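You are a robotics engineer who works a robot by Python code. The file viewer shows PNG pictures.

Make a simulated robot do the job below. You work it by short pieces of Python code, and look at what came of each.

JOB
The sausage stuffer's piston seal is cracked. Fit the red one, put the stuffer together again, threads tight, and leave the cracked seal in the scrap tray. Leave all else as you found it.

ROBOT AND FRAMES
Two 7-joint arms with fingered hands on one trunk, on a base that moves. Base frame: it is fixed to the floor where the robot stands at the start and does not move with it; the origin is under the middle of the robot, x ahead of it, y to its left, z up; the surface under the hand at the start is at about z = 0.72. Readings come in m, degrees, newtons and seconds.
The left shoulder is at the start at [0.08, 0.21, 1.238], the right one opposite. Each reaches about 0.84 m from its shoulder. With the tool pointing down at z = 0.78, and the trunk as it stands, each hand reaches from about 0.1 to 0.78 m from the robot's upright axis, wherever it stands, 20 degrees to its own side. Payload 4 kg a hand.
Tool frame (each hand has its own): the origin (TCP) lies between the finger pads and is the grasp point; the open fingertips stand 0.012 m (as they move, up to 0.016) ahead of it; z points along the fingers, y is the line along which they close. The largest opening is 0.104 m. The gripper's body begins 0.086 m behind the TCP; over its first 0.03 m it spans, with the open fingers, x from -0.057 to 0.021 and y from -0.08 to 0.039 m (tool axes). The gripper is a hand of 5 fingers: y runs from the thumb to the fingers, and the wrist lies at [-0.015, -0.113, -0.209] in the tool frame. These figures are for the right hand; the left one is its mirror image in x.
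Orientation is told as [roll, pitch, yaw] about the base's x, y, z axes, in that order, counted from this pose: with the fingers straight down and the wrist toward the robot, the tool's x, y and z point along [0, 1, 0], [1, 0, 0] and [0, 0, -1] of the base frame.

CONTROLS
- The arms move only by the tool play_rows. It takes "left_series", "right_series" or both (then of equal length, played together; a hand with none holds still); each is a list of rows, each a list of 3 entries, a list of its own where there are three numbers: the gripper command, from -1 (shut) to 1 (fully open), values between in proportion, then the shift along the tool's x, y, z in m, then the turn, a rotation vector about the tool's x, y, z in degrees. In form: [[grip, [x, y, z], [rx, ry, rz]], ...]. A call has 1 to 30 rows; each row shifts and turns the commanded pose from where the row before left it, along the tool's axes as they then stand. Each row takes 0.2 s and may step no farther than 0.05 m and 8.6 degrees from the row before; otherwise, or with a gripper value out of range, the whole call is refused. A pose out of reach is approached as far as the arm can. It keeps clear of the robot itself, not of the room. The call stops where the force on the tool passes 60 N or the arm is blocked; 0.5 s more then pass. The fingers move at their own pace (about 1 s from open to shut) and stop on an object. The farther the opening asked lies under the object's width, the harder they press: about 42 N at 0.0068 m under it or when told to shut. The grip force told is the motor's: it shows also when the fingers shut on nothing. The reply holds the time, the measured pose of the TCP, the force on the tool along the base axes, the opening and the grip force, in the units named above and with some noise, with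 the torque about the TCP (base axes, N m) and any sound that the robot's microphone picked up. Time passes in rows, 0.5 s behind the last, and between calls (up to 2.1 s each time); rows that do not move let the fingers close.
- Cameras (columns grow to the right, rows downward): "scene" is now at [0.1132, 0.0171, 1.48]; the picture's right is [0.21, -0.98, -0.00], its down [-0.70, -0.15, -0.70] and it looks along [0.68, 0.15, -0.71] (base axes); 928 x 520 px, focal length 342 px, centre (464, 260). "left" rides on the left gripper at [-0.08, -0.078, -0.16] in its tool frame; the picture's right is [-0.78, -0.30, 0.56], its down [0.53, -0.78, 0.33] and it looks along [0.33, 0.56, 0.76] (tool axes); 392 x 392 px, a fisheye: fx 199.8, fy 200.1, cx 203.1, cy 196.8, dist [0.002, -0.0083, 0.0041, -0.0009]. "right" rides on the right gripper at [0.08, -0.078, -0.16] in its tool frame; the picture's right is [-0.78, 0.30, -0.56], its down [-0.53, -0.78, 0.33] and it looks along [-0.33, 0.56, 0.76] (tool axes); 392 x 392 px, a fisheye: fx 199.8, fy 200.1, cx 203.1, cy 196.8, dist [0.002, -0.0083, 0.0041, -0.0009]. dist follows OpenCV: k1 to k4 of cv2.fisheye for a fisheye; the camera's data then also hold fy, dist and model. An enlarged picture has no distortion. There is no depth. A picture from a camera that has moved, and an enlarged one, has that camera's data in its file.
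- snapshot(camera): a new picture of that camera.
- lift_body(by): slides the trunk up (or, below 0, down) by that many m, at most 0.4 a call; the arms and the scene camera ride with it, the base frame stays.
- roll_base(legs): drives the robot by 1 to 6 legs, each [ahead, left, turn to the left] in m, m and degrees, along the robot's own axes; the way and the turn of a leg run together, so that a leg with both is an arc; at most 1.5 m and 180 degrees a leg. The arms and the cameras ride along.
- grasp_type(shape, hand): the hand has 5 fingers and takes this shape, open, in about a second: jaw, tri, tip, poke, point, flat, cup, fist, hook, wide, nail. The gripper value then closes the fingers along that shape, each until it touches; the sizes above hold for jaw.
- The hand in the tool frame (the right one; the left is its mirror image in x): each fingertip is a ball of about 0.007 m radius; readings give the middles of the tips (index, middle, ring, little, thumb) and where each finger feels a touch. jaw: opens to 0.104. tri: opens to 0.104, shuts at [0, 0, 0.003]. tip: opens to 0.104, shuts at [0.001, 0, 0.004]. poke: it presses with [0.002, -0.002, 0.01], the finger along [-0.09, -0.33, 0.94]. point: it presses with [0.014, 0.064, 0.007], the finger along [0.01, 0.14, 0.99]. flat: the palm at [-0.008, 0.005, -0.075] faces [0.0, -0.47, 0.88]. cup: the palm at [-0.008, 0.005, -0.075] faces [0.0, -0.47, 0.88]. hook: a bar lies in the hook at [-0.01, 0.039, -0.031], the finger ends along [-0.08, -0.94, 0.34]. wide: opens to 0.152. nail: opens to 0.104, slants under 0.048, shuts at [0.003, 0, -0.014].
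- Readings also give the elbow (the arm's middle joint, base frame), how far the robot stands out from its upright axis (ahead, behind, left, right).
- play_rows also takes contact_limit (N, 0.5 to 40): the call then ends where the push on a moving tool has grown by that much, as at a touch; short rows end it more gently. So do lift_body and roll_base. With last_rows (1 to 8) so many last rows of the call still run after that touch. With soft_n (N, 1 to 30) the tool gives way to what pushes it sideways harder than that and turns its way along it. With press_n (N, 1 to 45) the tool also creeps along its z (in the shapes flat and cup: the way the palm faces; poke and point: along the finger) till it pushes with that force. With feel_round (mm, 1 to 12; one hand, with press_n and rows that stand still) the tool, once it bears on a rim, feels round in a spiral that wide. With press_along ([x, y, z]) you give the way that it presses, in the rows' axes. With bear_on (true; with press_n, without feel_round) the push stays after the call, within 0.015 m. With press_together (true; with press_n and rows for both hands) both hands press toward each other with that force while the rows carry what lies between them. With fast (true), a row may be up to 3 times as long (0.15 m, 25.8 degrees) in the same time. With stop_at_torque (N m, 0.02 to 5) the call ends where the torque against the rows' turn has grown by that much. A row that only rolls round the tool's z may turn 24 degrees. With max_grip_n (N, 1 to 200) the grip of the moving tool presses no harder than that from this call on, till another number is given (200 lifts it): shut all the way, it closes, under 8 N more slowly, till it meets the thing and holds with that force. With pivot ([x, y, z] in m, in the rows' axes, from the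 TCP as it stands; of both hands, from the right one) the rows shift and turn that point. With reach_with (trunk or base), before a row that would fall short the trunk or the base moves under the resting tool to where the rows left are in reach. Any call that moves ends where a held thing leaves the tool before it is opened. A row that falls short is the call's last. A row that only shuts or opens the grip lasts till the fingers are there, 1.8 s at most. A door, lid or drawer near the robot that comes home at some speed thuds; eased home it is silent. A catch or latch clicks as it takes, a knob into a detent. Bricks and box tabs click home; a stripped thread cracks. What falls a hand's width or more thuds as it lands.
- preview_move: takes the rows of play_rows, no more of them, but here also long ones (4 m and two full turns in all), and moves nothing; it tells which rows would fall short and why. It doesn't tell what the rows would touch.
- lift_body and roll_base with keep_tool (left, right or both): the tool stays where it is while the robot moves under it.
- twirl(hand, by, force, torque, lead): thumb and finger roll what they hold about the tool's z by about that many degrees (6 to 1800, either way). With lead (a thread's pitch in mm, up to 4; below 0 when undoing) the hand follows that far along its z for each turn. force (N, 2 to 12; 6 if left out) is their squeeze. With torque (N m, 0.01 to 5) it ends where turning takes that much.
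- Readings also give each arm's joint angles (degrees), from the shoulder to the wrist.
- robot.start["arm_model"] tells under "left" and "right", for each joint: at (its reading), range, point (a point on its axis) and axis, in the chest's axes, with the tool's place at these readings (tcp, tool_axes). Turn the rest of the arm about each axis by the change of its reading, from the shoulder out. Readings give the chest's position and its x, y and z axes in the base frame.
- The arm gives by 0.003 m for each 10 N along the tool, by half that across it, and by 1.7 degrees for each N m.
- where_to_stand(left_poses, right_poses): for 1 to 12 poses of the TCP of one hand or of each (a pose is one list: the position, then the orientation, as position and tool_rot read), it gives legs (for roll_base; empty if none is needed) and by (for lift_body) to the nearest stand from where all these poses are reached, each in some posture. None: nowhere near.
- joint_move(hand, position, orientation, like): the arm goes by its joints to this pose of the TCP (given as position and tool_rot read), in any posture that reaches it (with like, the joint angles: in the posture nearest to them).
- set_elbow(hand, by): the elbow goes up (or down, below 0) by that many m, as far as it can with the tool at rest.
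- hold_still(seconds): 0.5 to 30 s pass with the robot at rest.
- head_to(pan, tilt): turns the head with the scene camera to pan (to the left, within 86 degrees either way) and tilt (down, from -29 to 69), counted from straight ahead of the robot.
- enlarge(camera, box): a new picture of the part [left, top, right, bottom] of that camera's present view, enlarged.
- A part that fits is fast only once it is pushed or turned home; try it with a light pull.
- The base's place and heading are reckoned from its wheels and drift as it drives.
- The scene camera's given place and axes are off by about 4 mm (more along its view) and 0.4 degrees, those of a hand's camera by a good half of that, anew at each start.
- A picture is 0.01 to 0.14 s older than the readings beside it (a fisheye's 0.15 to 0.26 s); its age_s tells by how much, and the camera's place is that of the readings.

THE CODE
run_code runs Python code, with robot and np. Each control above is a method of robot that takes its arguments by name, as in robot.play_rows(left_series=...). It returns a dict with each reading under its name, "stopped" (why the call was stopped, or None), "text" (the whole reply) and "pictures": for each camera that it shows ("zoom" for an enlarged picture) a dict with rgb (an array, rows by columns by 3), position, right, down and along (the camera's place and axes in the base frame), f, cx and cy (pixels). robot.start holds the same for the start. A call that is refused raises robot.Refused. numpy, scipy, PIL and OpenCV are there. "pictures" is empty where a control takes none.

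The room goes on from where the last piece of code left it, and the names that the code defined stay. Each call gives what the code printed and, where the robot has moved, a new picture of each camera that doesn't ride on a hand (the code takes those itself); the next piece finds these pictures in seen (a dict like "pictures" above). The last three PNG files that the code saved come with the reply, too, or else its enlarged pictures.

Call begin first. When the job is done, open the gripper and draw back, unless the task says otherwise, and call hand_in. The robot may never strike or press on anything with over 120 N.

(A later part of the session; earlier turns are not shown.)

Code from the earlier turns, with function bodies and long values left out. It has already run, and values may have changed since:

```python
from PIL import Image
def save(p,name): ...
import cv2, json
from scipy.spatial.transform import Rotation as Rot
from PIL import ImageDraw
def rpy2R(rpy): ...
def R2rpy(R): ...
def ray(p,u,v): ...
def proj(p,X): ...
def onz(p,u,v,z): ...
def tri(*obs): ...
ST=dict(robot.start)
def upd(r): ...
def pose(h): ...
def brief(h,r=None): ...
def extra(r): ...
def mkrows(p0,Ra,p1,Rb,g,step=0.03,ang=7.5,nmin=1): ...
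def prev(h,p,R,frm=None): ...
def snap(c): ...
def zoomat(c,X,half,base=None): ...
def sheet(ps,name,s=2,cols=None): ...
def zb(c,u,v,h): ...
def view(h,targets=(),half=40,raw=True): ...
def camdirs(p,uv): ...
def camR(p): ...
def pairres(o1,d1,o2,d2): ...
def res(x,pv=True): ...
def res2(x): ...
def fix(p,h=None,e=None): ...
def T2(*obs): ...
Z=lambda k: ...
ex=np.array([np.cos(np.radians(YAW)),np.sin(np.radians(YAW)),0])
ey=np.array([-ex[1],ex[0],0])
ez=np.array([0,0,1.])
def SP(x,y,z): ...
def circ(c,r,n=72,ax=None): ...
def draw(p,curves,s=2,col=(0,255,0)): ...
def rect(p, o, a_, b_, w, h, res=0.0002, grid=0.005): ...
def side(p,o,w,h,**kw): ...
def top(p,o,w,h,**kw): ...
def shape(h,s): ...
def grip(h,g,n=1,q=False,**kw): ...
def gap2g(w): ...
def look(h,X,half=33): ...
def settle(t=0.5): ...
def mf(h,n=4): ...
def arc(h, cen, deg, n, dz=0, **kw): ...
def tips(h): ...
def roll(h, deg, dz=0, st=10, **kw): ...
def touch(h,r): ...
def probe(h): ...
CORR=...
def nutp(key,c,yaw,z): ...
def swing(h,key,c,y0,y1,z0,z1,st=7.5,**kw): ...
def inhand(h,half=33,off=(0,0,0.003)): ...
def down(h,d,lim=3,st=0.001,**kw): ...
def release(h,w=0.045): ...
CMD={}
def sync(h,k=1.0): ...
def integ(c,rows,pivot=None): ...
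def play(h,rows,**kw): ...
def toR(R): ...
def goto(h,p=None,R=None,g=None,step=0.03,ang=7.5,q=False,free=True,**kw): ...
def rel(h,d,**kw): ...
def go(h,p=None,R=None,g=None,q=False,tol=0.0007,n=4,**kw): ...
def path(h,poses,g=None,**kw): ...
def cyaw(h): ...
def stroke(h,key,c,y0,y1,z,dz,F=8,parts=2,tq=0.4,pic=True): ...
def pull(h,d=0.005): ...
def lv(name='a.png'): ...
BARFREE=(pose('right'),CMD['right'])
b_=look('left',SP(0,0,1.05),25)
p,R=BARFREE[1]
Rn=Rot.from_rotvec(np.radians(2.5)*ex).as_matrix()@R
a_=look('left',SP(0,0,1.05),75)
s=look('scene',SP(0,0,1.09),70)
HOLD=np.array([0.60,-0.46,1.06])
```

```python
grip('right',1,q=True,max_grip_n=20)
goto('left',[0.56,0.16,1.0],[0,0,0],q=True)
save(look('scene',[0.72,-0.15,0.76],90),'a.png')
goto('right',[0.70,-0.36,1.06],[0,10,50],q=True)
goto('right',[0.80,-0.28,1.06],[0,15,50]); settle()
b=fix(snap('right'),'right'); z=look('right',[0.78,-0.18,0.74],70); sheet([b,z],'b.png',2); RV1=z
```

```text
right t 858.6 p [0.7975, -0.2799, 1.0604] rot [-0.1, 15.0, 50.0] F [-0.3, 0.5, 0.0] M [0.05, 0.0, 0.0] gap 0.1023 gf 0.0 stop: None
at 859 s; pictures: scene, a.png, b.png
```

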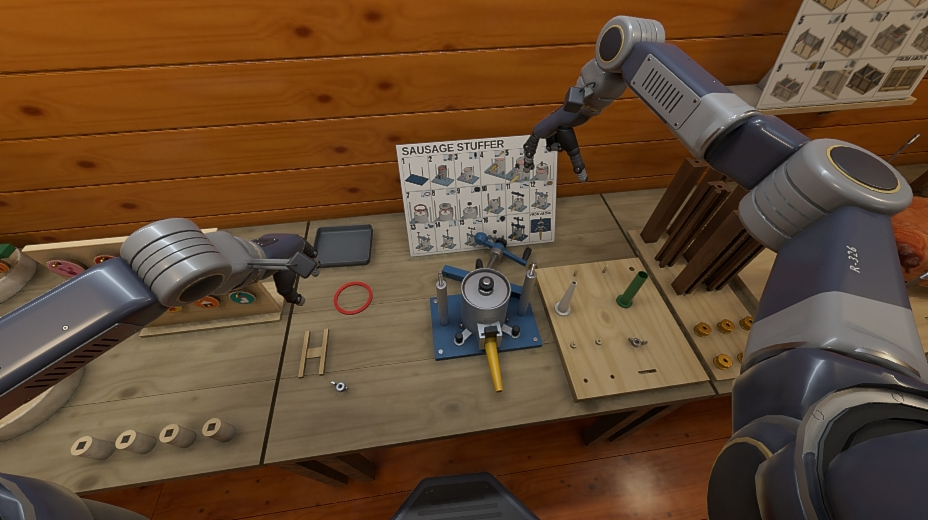

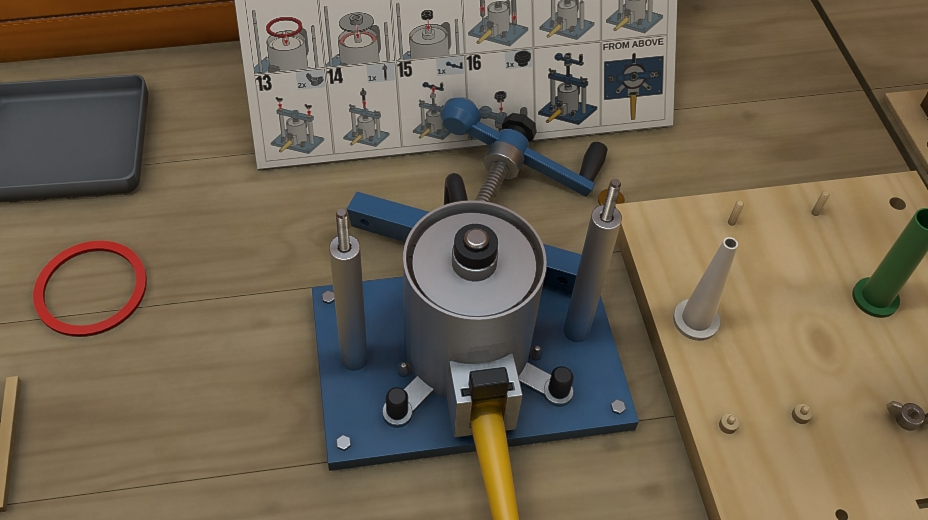

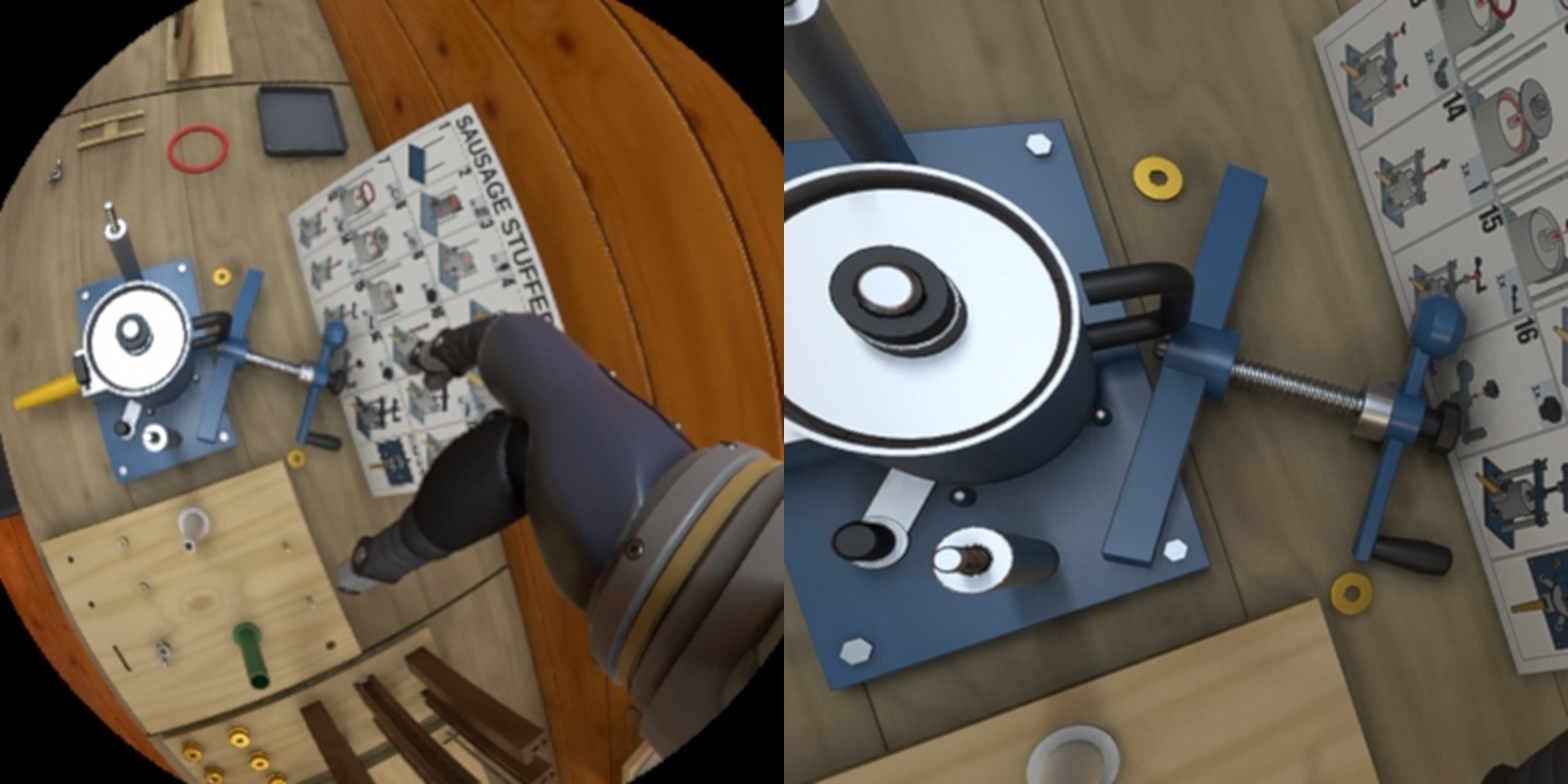

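```python
RV1s=[RV1,look('right',[0.76,-0.10,0.73],30),look('right',[0.81,-0.26,0.73],30),look('right',[0.83,-0.19,0.75],30)]
goto('right',[0.68,-0.22,1.02],[0,0,40],q=True)
grip('right',gap2g(0.055),q=True)
PC=np.array([0.6505,-0.1525,0.886])
go('right',[PC[0],PC[1],0.93],[0,0,40],n=1)
ims=[];PV=[]
for y in (40,120,-30):
    goto('right',[PC[0],PC[1],0.93],[0,0,y],q=True); settle(); z=look('right',PC,33); PV.append(z); ims.append(top(z,PC,0.05,0.05,res=0.0001)); brief('right'); print(ST['right_joint angles'])
ims+=[side(z,PC,0.05,0.05,res=0.0001) for z in PV]
sheet(ims,'a.png',1,3)
```

```text
right t 867.0 p [0.6494, -0.1517, 0.9287] rot [-0.1, 0.1, 40.2] F [-0.6, -0.6, 0.1] M [-0.02, 0.02, -0.02] gap 0.0543 gf 0.1 stop: None
   err mm [-1.1  0.8 -1.3] iters 1
right t 867.7 p [0.6494, -0.1517, 0.9288] rot [-0.1, 0.1, 40.2] F [-0.3, 0.1, -0.6] M [-0.01, 0.0, 0.01] gap 0.0543 gf 0.1 stop: None
[45.1, 71.2, -96.2, 98.5, 54.8, -52.8, 26.3]
right t 871.0 p [0.6493, -0.1531, 0.9282] rot [-0.2, -0.3, 119.9] F [1.1, 0.3, -1.2] M [0.01, 0.04, 0.01] gap 0.0543 gf 0.0 stop: None
[28.7, 73.6, -85.7, 60.2, 110.9, -81.6, -86.8]
right t 876.0 p [0.6484, -0.1526, 0.9296] rot [0.0, 0.2, -30.0] F [0.1, 0.7, 0.6] M [0.01, -0.02, 0.0] gap 0.0543 gf 0.1 stop: None
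[21.5, 64.1, -87.5, 93.3, 28.0, -102.5, 101.1]
at 876 s; pictures: scene, a.png
```

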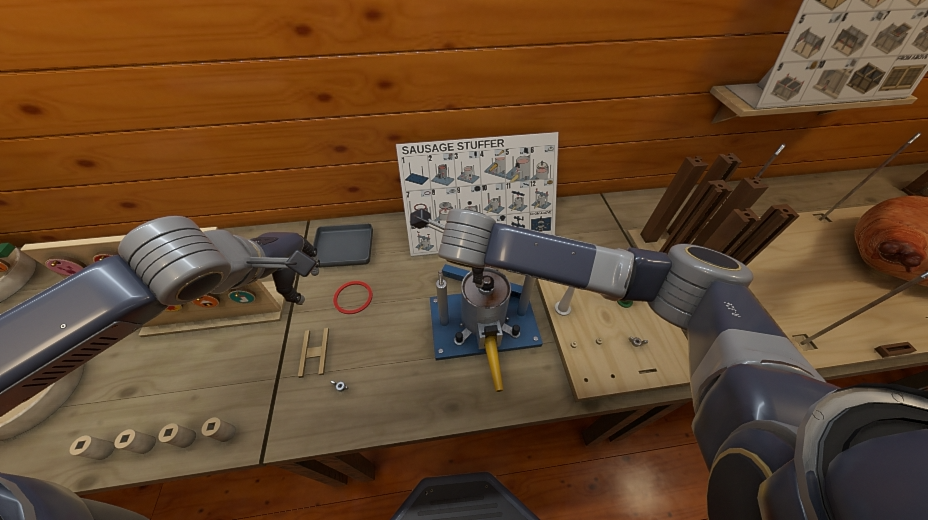

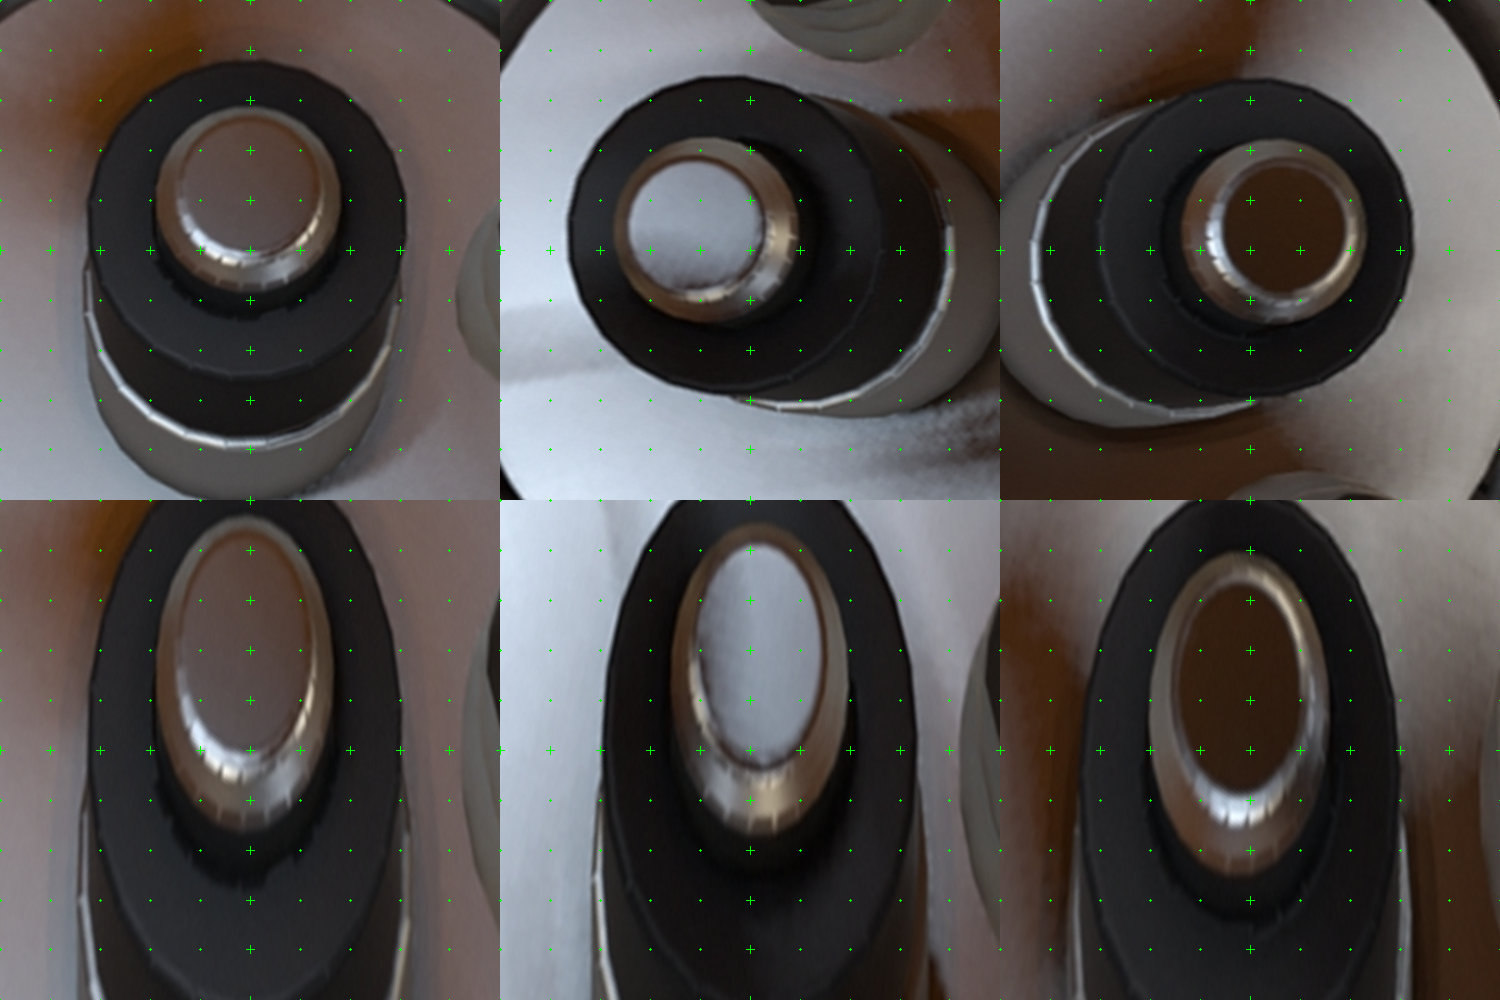

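```python
PC=np.array([0.6517,-0.1518,0.889])
CORR['P']=(np.array([-30,40,120.]),np.array([[-0.6,0],[0,-0.3],[0.3,0.6]])/1000)
zp=0.8865
go('right',nutp('P',PC,-30,zp),[0,0,-30],contact_limit=4,step=0.008,n=2)
s0=look('scene',SP(0,0,0.86),30)
grip('right',-1,n=1,max_grip_n=8,q=True); r=grip('right',-1,n=4,max_grip_n=14)
for a_ in range(-30,20,5):
    r=swing('right','P',PC,a_,a_+5,zp,zp,st=2.5,stop_at_torque=0.6); print(ST['right_tool_rot'],ST['right_moment'],ST['right_wrist_force'],ST['right_finger_gap'],r['stopped'])
    if r['stopped']: break
r=swing('right','P',PC,20,90,zp,zp+0.0003,stop_at_torque=0.6); print(ST['right_moment'],mf('right'),r['stopped'])
s1=look('scene',SP(0,0,0.86),30)
def bright(p,g=0.55): return p|{'rgb':(255*(p['rgb']/255.)**g).astype(np.uint8)}
sheet([bright(s0),bright(s1)],'a.png',1,1)
```

```text
right t 881.0 p [0.6497, -0.1538, 0.8862] rot [-0.2, -0.5, -30.1] F [0.0, 1.3, -0.3] M [0.02, -0.02, -0.03] gap 0.0543 gf 0.1 stop: None
   err mm [-1.4 -2.  -0.3] iters 2
right t 883.7 p [0.6507, -0.1515, 0.8858] rot [-0.2, -0.5, -30.1] F [0.0, 0.1, -0.2] M [-0.02, 0.01, 0.02] gap 0.022 gf 10.0 stop: None
   > left_mean force: [-0.05, -0.21, 0.03]
   > right_mean force: [-0.14, -0.14, 0.0]
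   > right_touch: [[0.008, 0.013, 0.0039], [-0.0063, 0.0119, 0.0046], -, -, [0.0006, -0.0158, 0.0027]]
   > right joints allow a turn about the tool's z of: [90.0, -80.0]
[0.0, -0.3, -25.0] [-0.03, 0.02, -0.04] [-0.4, -0.5, -0.1] 0.0221 None
[-0.1, -0.3, -20.3] [0.0, 0.0, -0.03] [0.8, 0.3, 0.9] 0.0221 None
[-0.3, -0.2, -15.0] [0.0, 0.01, 0.0] [0.2, 0.5, 0.0] 0.0221 None
[-0.4, -0.2, -10.0] [-0.02, 0.02, -0.03] [-0.4, 0.9, 1.9] 0.0222 None
[-0.1, -0.1, -5.4] [0.02, 0.04, -0.04] [-0.2, 0.1, 0.1] 0.0222 None
[-0.2, -0.4, -0.3] [0.0, 0.0, -0.04] [0.2, -0.4, 1.2] 0.021 None
[-0.2, -0.4, 4.7] [0.05, 0.0, -0.03] [0.7, 0.7, 1.9] 0.0208 None
[-0.3, -0.3, 9.9] [0.02, -0.01, -0.03] [0.7, 0.8, 1.2] 0.0228 None
[-0.6, -0.3, 14.7] [0.02, -0.01, -0.1] [0.9, 1.6, 1.8] 0.0222 None
[-0.6, -0.3, 19.7] [0.0, -0.02, -0.03] [-0.3, 0.4, 1.7] 0.0222 None
[0.1, -0.03, -0.1] [1.85 1.76 0.51] None
at 897 s; pictures: scene, a.png
```

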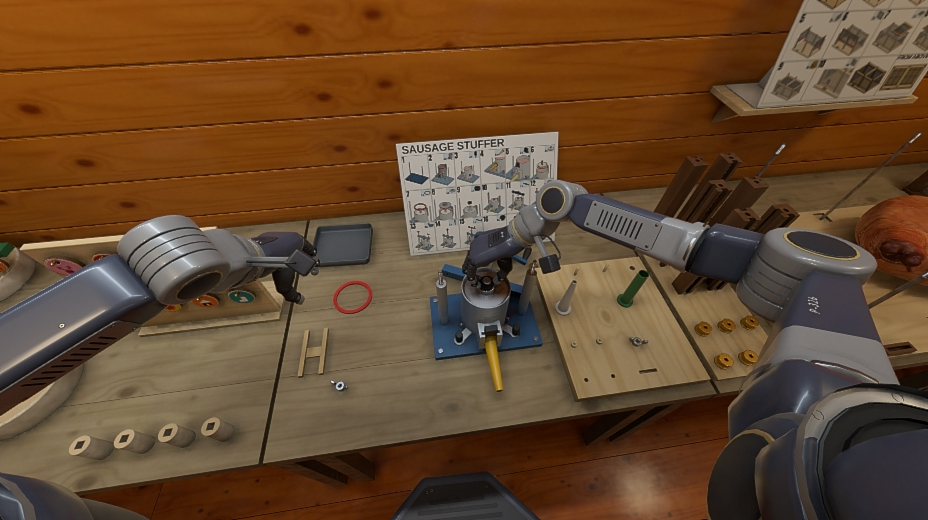

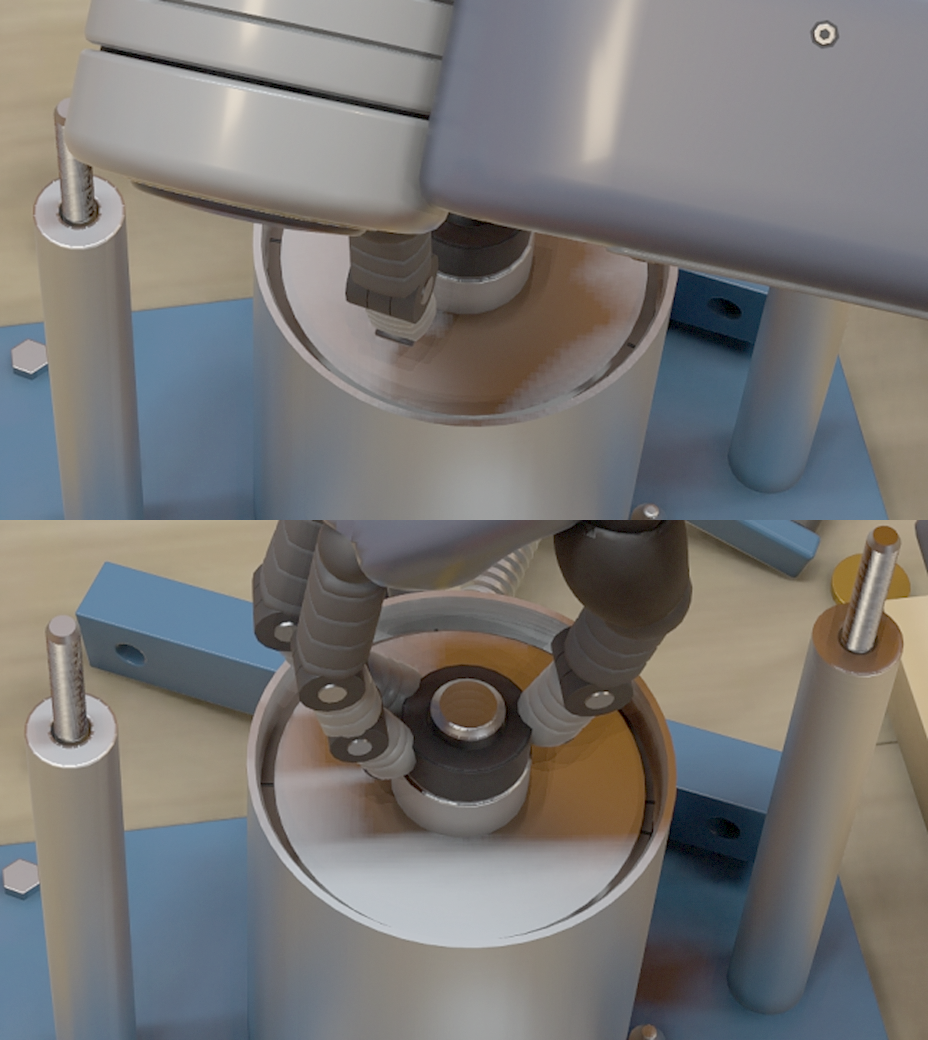

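```python
def unwrap(p,c,r0,r1,res=0.00025,g=0.5):
    an=np.radians(np.arange(0,360,0.25)); rs=np.arange(r1,r0,-res)
    X=np.array(c)+np.stack([rs[:,None]*np.cos(an),rs[:,None]*np.sin(an),np.zeros((len(rs),len(an)))],-1)
    uv=proj(p,X.reshape(-1,3)).reshape(len(rs),len(an),2).astype(np.float32)-0.5
    im=cv2.remap(p['rgb'],uv[...,0],uv[...,1],cv2.INTER_CUBIC); im=(255*(im/255.)**g).astype(np.uint8)
    im=np.vstack([im,np.zeros((14,im.shape[1],3),np.uint8)]); I=Image.fromarray(im); d=ImageDraw.Draw(I)
    for a_ in range(0,360,30): d.text((a_*4,im.shape[0]-13),'|%d'%a_,fill=(0,255,0))
    return dict(rgb=np.array(I))
cS=[0.6510,-0.1522,0.8575]
u=[unwrap(Z(6),cS,0.042,0.054),unwrap(Z(14),cS,0.042,0.054),unwrap(s1,cS,0.042,0.054),unwrap(look('right',cS,55),cS,0.042,0.054)]
r=swing('right','P',PC,90,120,zp+0.0003,zp+0.0004,stop_at_torque=0.6); print(ST['right_moment'],mf('right'))
u+=[unwrap(look('scene',SP(0,0,0.86),30),cS,0.042,0.054),unwrap(look('right',cS,55),cS,0.042,0.054)]
sheet(u,'a.png',1.1,1)
```

```text
[0.0, -0.02, -0.09] [0.88 2.72 0.12]
at 899 s; pictures: scene, a.png
```

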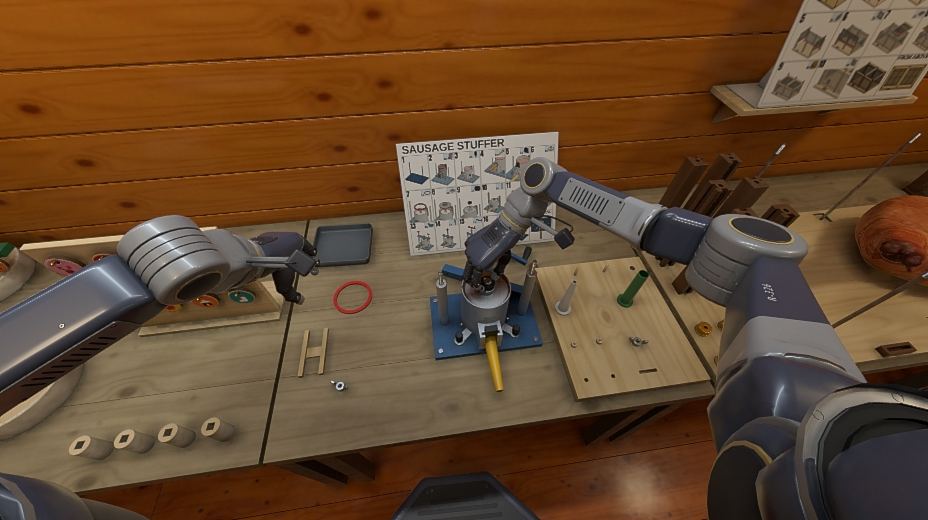

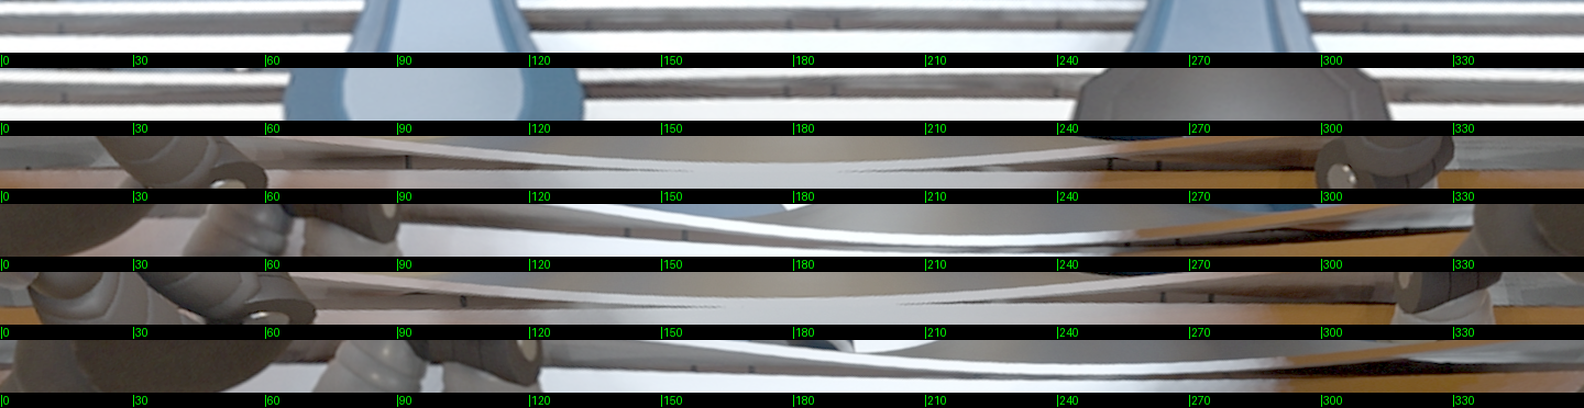

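```python
def pstroke(y0,y1,z,dz,F=12,**kw):
    grip('right',gap2g(0.052),q=True)
    pic,r=stroke('right','P',PC,y0,y1,z,dz,F=F,tq=0.6,**kw); return pic,r
ims=[];u=[]
for i in range(3):
    pic,r=pstroke(-30,120,zp,0.0003); zp+=0.0003
    ims.append(top(pic,PC,0.05,0.05,res=0.0001)); u.append(unwrap(look('scene',SP(0,0,0.86),30),cS,0.042,0.054))
grip('right',gap2g(0.052),q=True); swing('right','P',PC,120,-30,zp,zp); settle()
ims.append(top(look('right',PC,33),PC,0.05,0.05,res=0.0001))
sheet([bright(i,0.6) for i in ims],'a.png',1,2); sheet(u,'b.png',1.1,1)
```

```text
z 0.8871 gap 0.0212 [-0.2  0.6 -0. ] [-0.5  2.4  0.2] [-4.2 -0.7  0.5]
z 0.8873 gap 0.0233 [ 0.6 -0.2  0.1] [0.  0.2 0.1] [-0.6  0.2 -0.2]
z 0.8868 gap 0.0225 [ 0.8 -1.5  0.8] [ 0.2 -0.2  0.1] [ 0.  -0.2 -0.1]
at 959 s; pictures: scene, a.png, b.png
```

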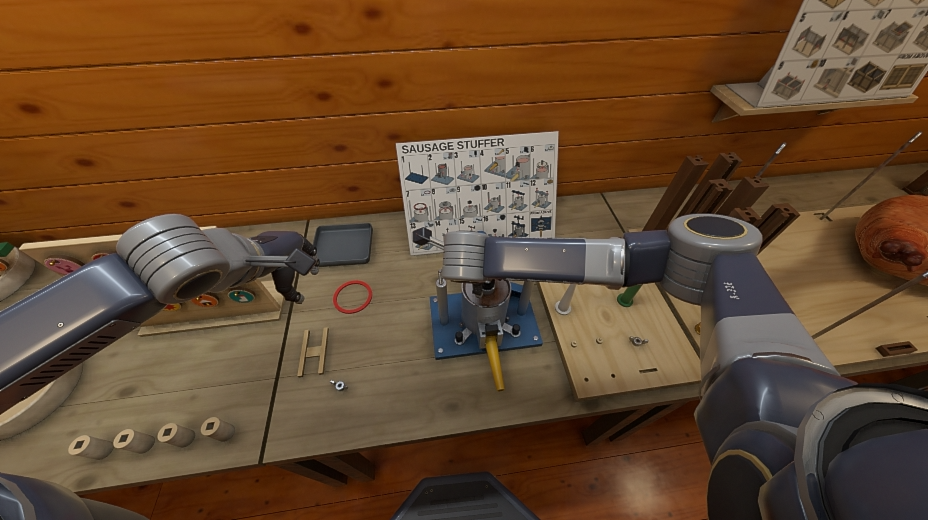

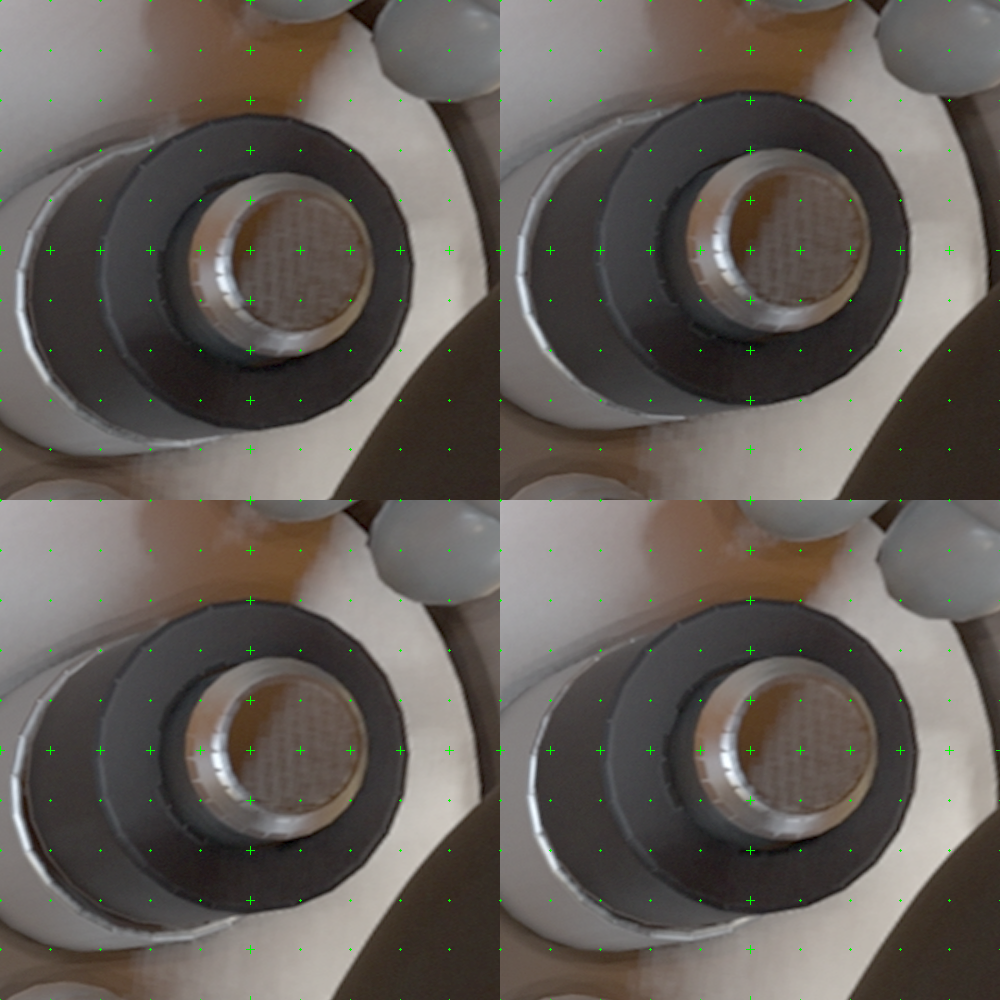

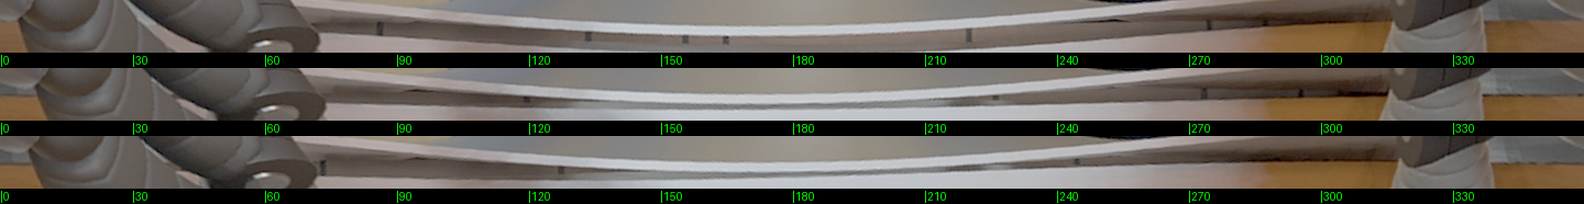

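```python
zp=0.8885
go('right',nutp('P',PC,-30,zp),[0,0,-30],n=2)
grip('right',-1,n=1,max_grip_n=8,q=True); r=grip('right',-1,n=3,max_grip_n=18,q=True)
u=[]
r=play('right',[[-1,[0,0,0],[0,0,0]]]*5,press_n=7); brief('right',r); extra(r)
for k in range(5):
    r=play('right',[[-1,[0,0,0],[0,0,-6]]]*5,press_n=7); brief('right',r)
    if k>=2: u.append(unwrap(look('scene',SP(0,0,0.86),30),cS,0.042,0.054))
    if r['stopped']: break
extra(r)
sheet(u,'b.png',1.1,1); save(bright(look('scene',SP(0,0,0.86),30)),'a.png')
```

```text
right t 961.9 p [0.6496, -0.1523, 0.8895] rot [0.4, -0.2, -30.2] F [0.9, 0.3, -0.3] M [-0.02, 0.02, 0.04] gap 0.0516 gf 0.0 stop: None
   err mm [-1.5 -0.5  1. ] iters 2
right t 966.0 p [0.6499, -0.1513, 0.887] rot [0.5, -0.3, -30.5] F [-1.0, 0.3, 7.3] M [-0.04, 0.0, -0.03] gap 0.0226 gf 18.5 stop: None
   > left_mean force: [0.08, 0.03, -0.39]
   > right_mean force: [-0.27, 0.28, 5.62]
   > right_touch: [[0.0077, 0.013, 0.004], [-0.007, 0.0131, 0.0027], -, -, [-0.0007, -0.0162, 0.0029]]
   > right joints allow a turn about the tool's z of: [90.0, -80.0]
right t 967.5 p [0.6501, -0.1512, 0.8866] rot [0.1, -0.3, -0.4] F [0.1, 0.7, 3.9] M [0.02, -0.02, -0.06] gap 0.0229 gf 18.1 stop: None
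right t 968.9 p [0.65, -0.1516, 0.886] rot [0.0, -0.4, 29.6] F [-0.1, 0.7, 6.9] M [0.02, 0.01, -0.13] gap 0.022 gf 17.9 stop: None
right t 970.4 p [0.6501, -0.1517, 0.8859] rot [-0.2, -0.5, 59.5] F [-1.2, 1.6, 7.1] M [0.04, -0.04, -0.1] gap 0.0213 gf 18.3 stop: None
right t 971.8 p [0.6508, -0.1515, 0.8862] rot [-0.5, -0.4, 89.4] F [-1.1, -0.5, 6.7] M [0.03, -0.01, -0.13] gap 0.0223 gf 17.8 stop: None
right t 973.4 p [0.6487, -0.1529, 0.8861] rot [-0.1, -0.2, 119.5] F [-2.3, -1.7, 5.6] M [0.03, 0.0, -0.11] gap 0.0204 gf 17.5 stop: None
   > right_touch: [[0.0066, 0.0109, 0.0037], [-0.0083, 0.0146, 0.0043], -, -, [-0.0022, -0.0162, 0.0034]]
   > right joints allow a turn about the tool's z of: [50.0, -90.0]
at 973 s; pictures: scene, b.png, a.png
```

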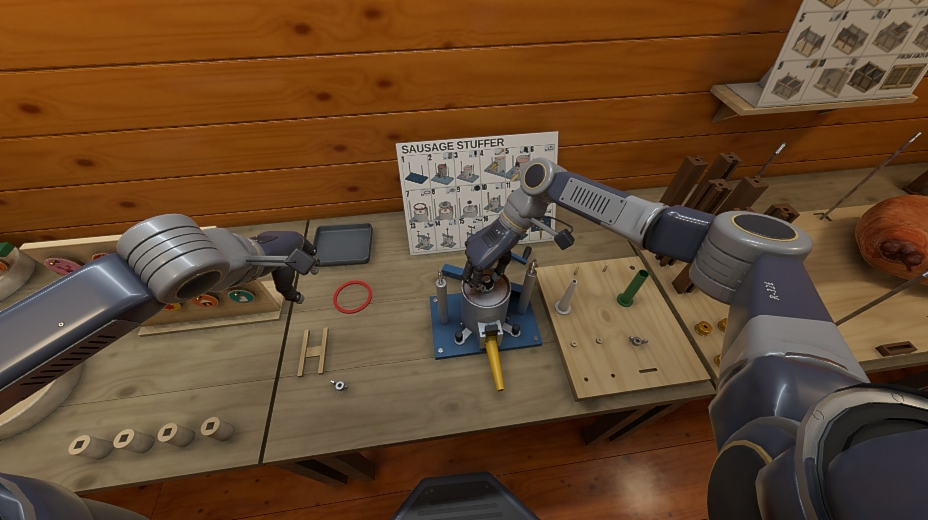

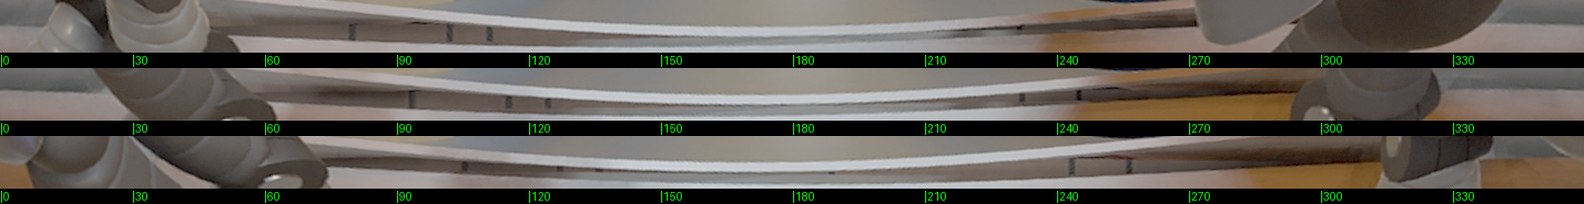

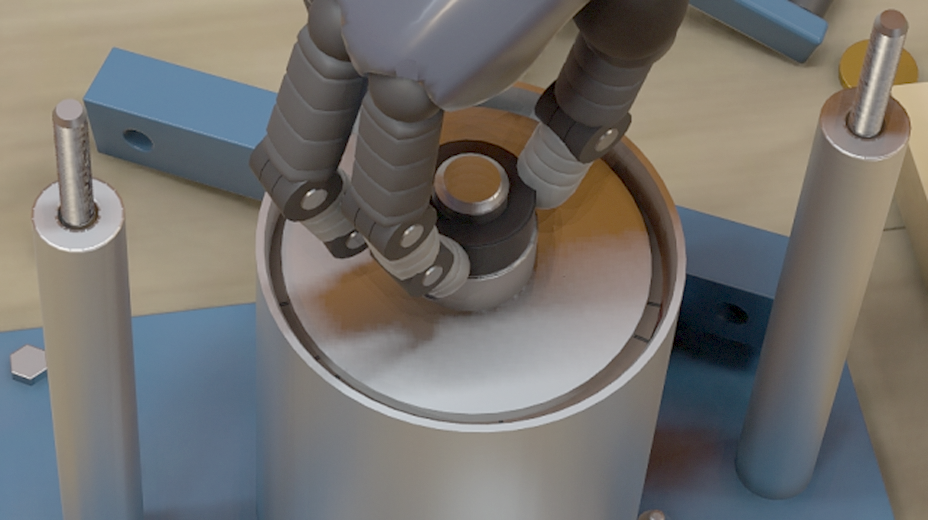

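```python
grip('right',gap2g(0.052),q=True)
goto('right',nutp('P',PC,120,0.889),[0,0,120],q=True)
goto('left',[0.53,0.13,0.95],[-10,-10,-10],q=True)
goto('left',[0.56,0.10,0.85],[-25,-25,-20]); settle()
swing('right','P',PC,120,40,0.889,0.889); settle()
def nutside():
    z=look('left',PC,20); return bright(side(z,PC,0.05,0.05,res=0.00008),0.6)
NS=[nutside()]; print(fix(snap('left'),'left')['position'])
old=bright(side(Z(10),PC,0.05,0.05,res=0.00008),0.6)
z=look('left',PC,45)
sheet([NS[0],bright(side(z,SP(0,0,0.87),0.125,0.125,res=0.0002),0.6)],'a.png',1)
```

```text
left t 979.4 p [0.5595, 0.1011, 0.8499] rot [-24.8, -25.1, -20.1] F [0.6, -0.3, 0.8] M [0.01, -0.01, 0.01] gap 0.0417 gf 0.0 stop: None
[0.4207 0.1465 0.9778]
at 983 s; pictures: scene, a.png
```

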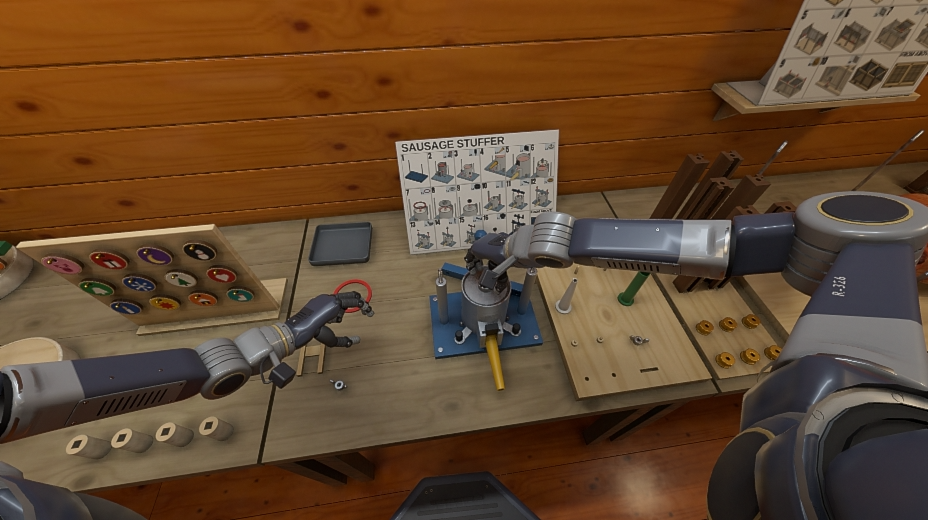

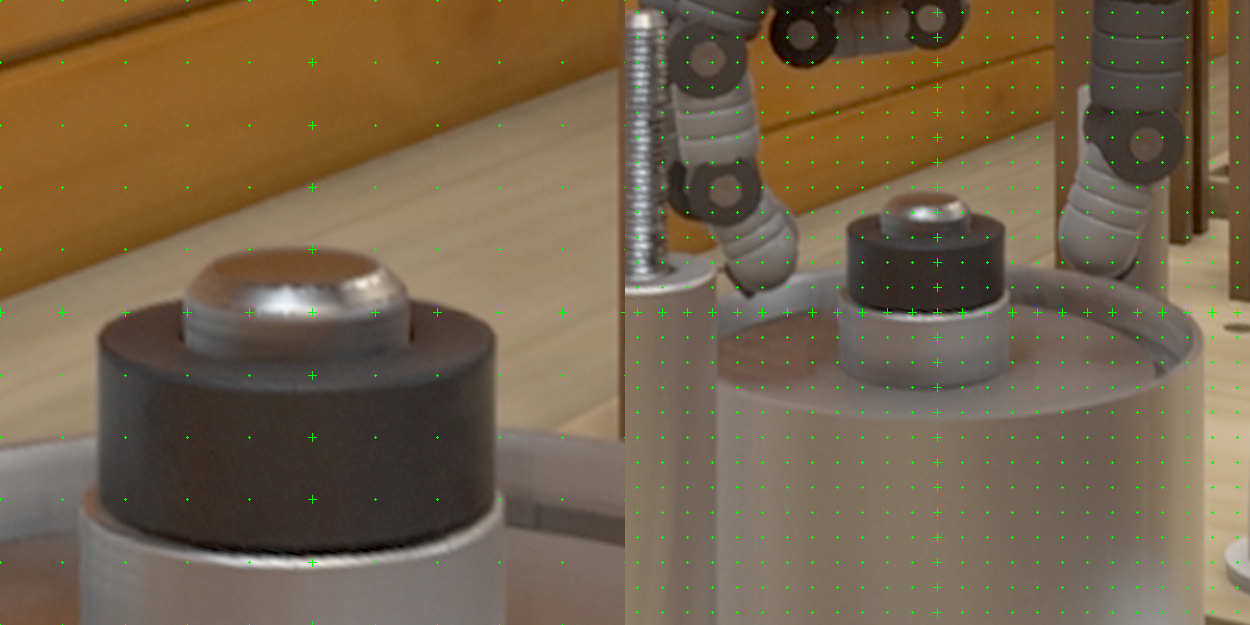

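```python
go('right',nutp('P',PC,20,0.8875),[0,0,20],n=2)
grip('right',-1,n=1,max_grip_n=8,q=True); r=grip('right',-1,n=3,max_grip_n=18,q=True)
r=play('right',[[-1,[0,0,0],[0,0,0]]]*3+[[-1,[0,0,0],[0,0,-5]]]*4,press_n=7); brief('right',r)
ims=[]
for k in range(6):
    z=inhand('right',24,(0,0,0)); ims.append(bright(z,0.6))
    r=play('right',[[-1,[0,0,0],[0,0,-4]]]*1,press_n=7); print(ST['right_tool_rot'],ST['right_moment'])
sheet(ims,'a.png',1.35,3)
```

```text
right t 986.3 p [0.6511, -0.1504, 0.8872] rot [0.1, 0.2, 19.8] F [-0.1, -0.2, -0.4] M [-0.01, -0.02, 0.03] gap 0.0517 gf 0.0 stop: None
   err mm [-0.4  1.6 -0.3] iters 2
right t 991.4 p [0.6525, -0.1518, 0.8855] rot [-0.3, -0.1, 39.5] F [-1.1, -1.2, 7.4] M [0.01, 0.04, -0.11] gap 0.024 gf 17.9 stop: None
[0.0, 0.1, 43.7] [0.0, -0.02, -0.08]
[-0.3, -0.2, 47.5] [-0.01, -0.03, -0.07]
[-0.1, -0.2, 51.8] [0.04, -0.05, -0.02]
[-0.3, -0.1, 55.8] [0.0, -0.01, -0.09]
[-0.1, -0.1, 59.4] [0.04, 0.0, -0.08]
[-0.1, 0.2, 63.6] [-0.01, -0.06, -0.04]
at 995 s; pictures: scene, a.png
```

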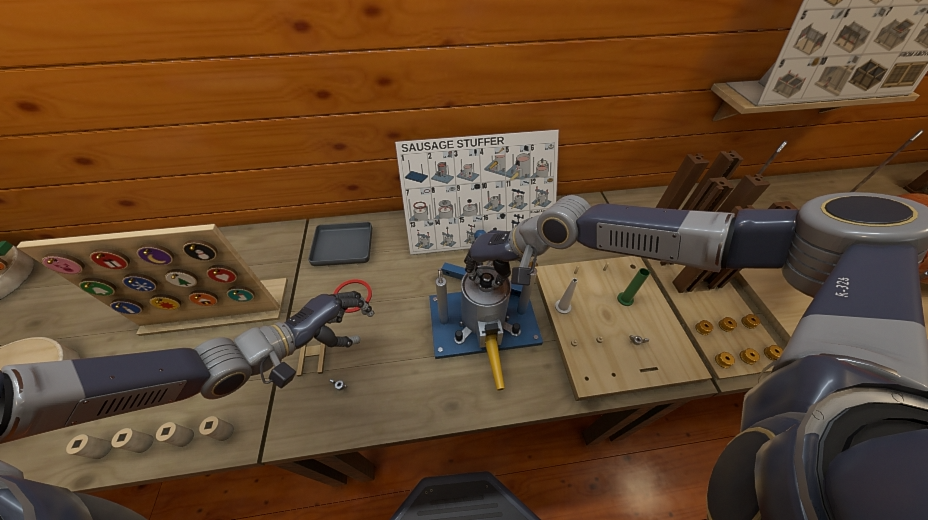

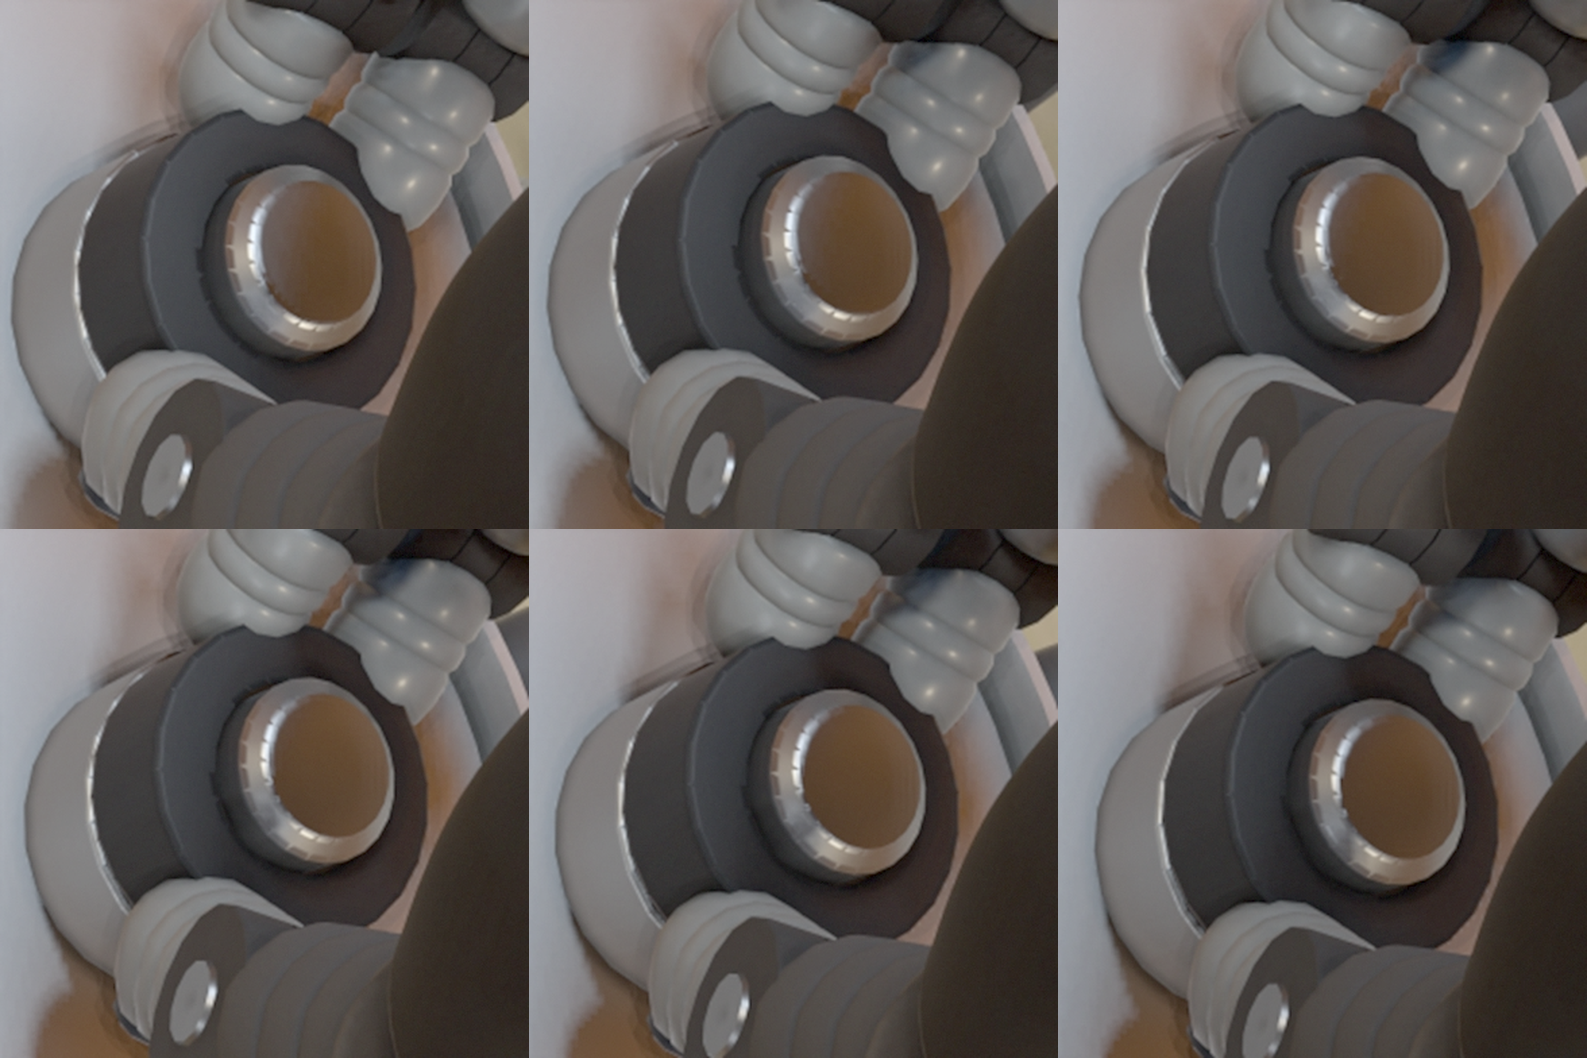

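```python
grip('right',gap2g(0.052),q=True)
goto('right',nutp('P',PC,0,0.888),[0,0,0],q=True)
go('right',nutp('P',PC,0,0.8875),[0,0,0],n=2)
grip('right',-1,n=1,max_grip_n=8,q=True); r=grip('right',-1,n=3,max_grip_n=30,q=True)
r=play('right',[[-1,[0,0,0],[0,0,0]]]*4,press_n=18); brief('right',r); print(ST['right_touch'])
u=[]
for k in range(9):
    r=play('right',[[-1,[0,0,0],[0,0,-5]]]*2,press_n=18); print(ST['right_position'],ST['right_tool_rot'],ST['right_moment'],ST['right_wrist_force'],ST['right_finger_gap'])
    if k>=5: u.append(unwrap(look('scene',SP(0,0,0.86),30),cS,0.042,0.054))
    if r['stopped']: extra(r); break
print(ST['right_touch'])
sheet(u,'b.png',1.1,1); sheet([nutside(),{'rgb':cv2.resize(bright(inhand('right',24,(0,0,0)))['rgb'],(625,625))}],'a.png',1)
```

```text
right t 1003.3 p [0.6507, -0.1516, 0.8876] rot [0.3, -0.2, 0.1] F [-0.9, -0.7, -0.4] M [0.01, 0.0, 0.01] gap 0.0523 gf 0.0 stop: None
   err mm [-0.7  0.3  0.1] iters 2
right t 1007.7 p [0.6523, -0.1509, 0.8867] rot [0.4, -1.0, 0.1] F [-3.4, -3.7, 17.8] M [-0.04, -0.01, -0.08] gap 0.0208 gf 30.1 stop: None
[[0.0091, 0.0151, 0.0024], [-0.0052, 0.0144, 0.0067], None, None, [-0.0014, -0.0151, 0.0034]]
[0.6528, -0.1529, 0.8859] [-0.1, -0.8, 9.8] [-0.03, -0.02, -0.12] [-3.6, -4.4, 17.9] 0.0208
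[0.6533, -0.1531, 0.8858] [-0.1, -0.6, 19.7] [-0.04, -0.05, -0.1] [-1.3, -5.8, 18.3] 0.0207
[0.6541, -0.1525, 0.8864] [-0.5, -0.6, 29.8] [-0.02, 0.0, -0.11] [-1.0, -5.0, 18.0] 0.0205
[0.6544, -0.1523, 0.8863] [-0.2, -0.7, 39.6] [-0.02, -0.02, -0.12] [-0.1, -6.4, 17.5] 0.0205
[0.6552, -0.1537, 0.8849] [-0.5, -0.5, 49.8] [0.0, -0.06, -0.13] [1.2, -6.8, 19.3] 0.0205
[0.6556, -0.1536, 0.8849] [-0.5, -0.9, 59.9] [-0.01, -0.03, -0.1] [1.9, -2.5, 15.6] 0.0206
[0.6562, -0.1514, 0.8848] [-0.6, -0.6, 69.6] [0.0, 0.0, -0.11] [2.2, -3.6, 17.1] 0.0203
[0.656, -0.1506, 0.8866] [-0.9, -0.5, 79.6] [0.08, -0.03, -0.17] [4.6, -2.3, 16.4] 0.0203
[0.6563, -0.1508, 0.8841] [-0.8, -0.5, 89.4] [0.08, -0.02, -0.17] [5.2, -1.6, 17.3] 0.0203
[[0.0084, 0.0148, 0.0037], [-0.0066, 0.0108, 0.0077], None, None, [0.0088, -0.0134, 0.0035]]
at 1015 s; pictures: scene, b.png, a.png
```

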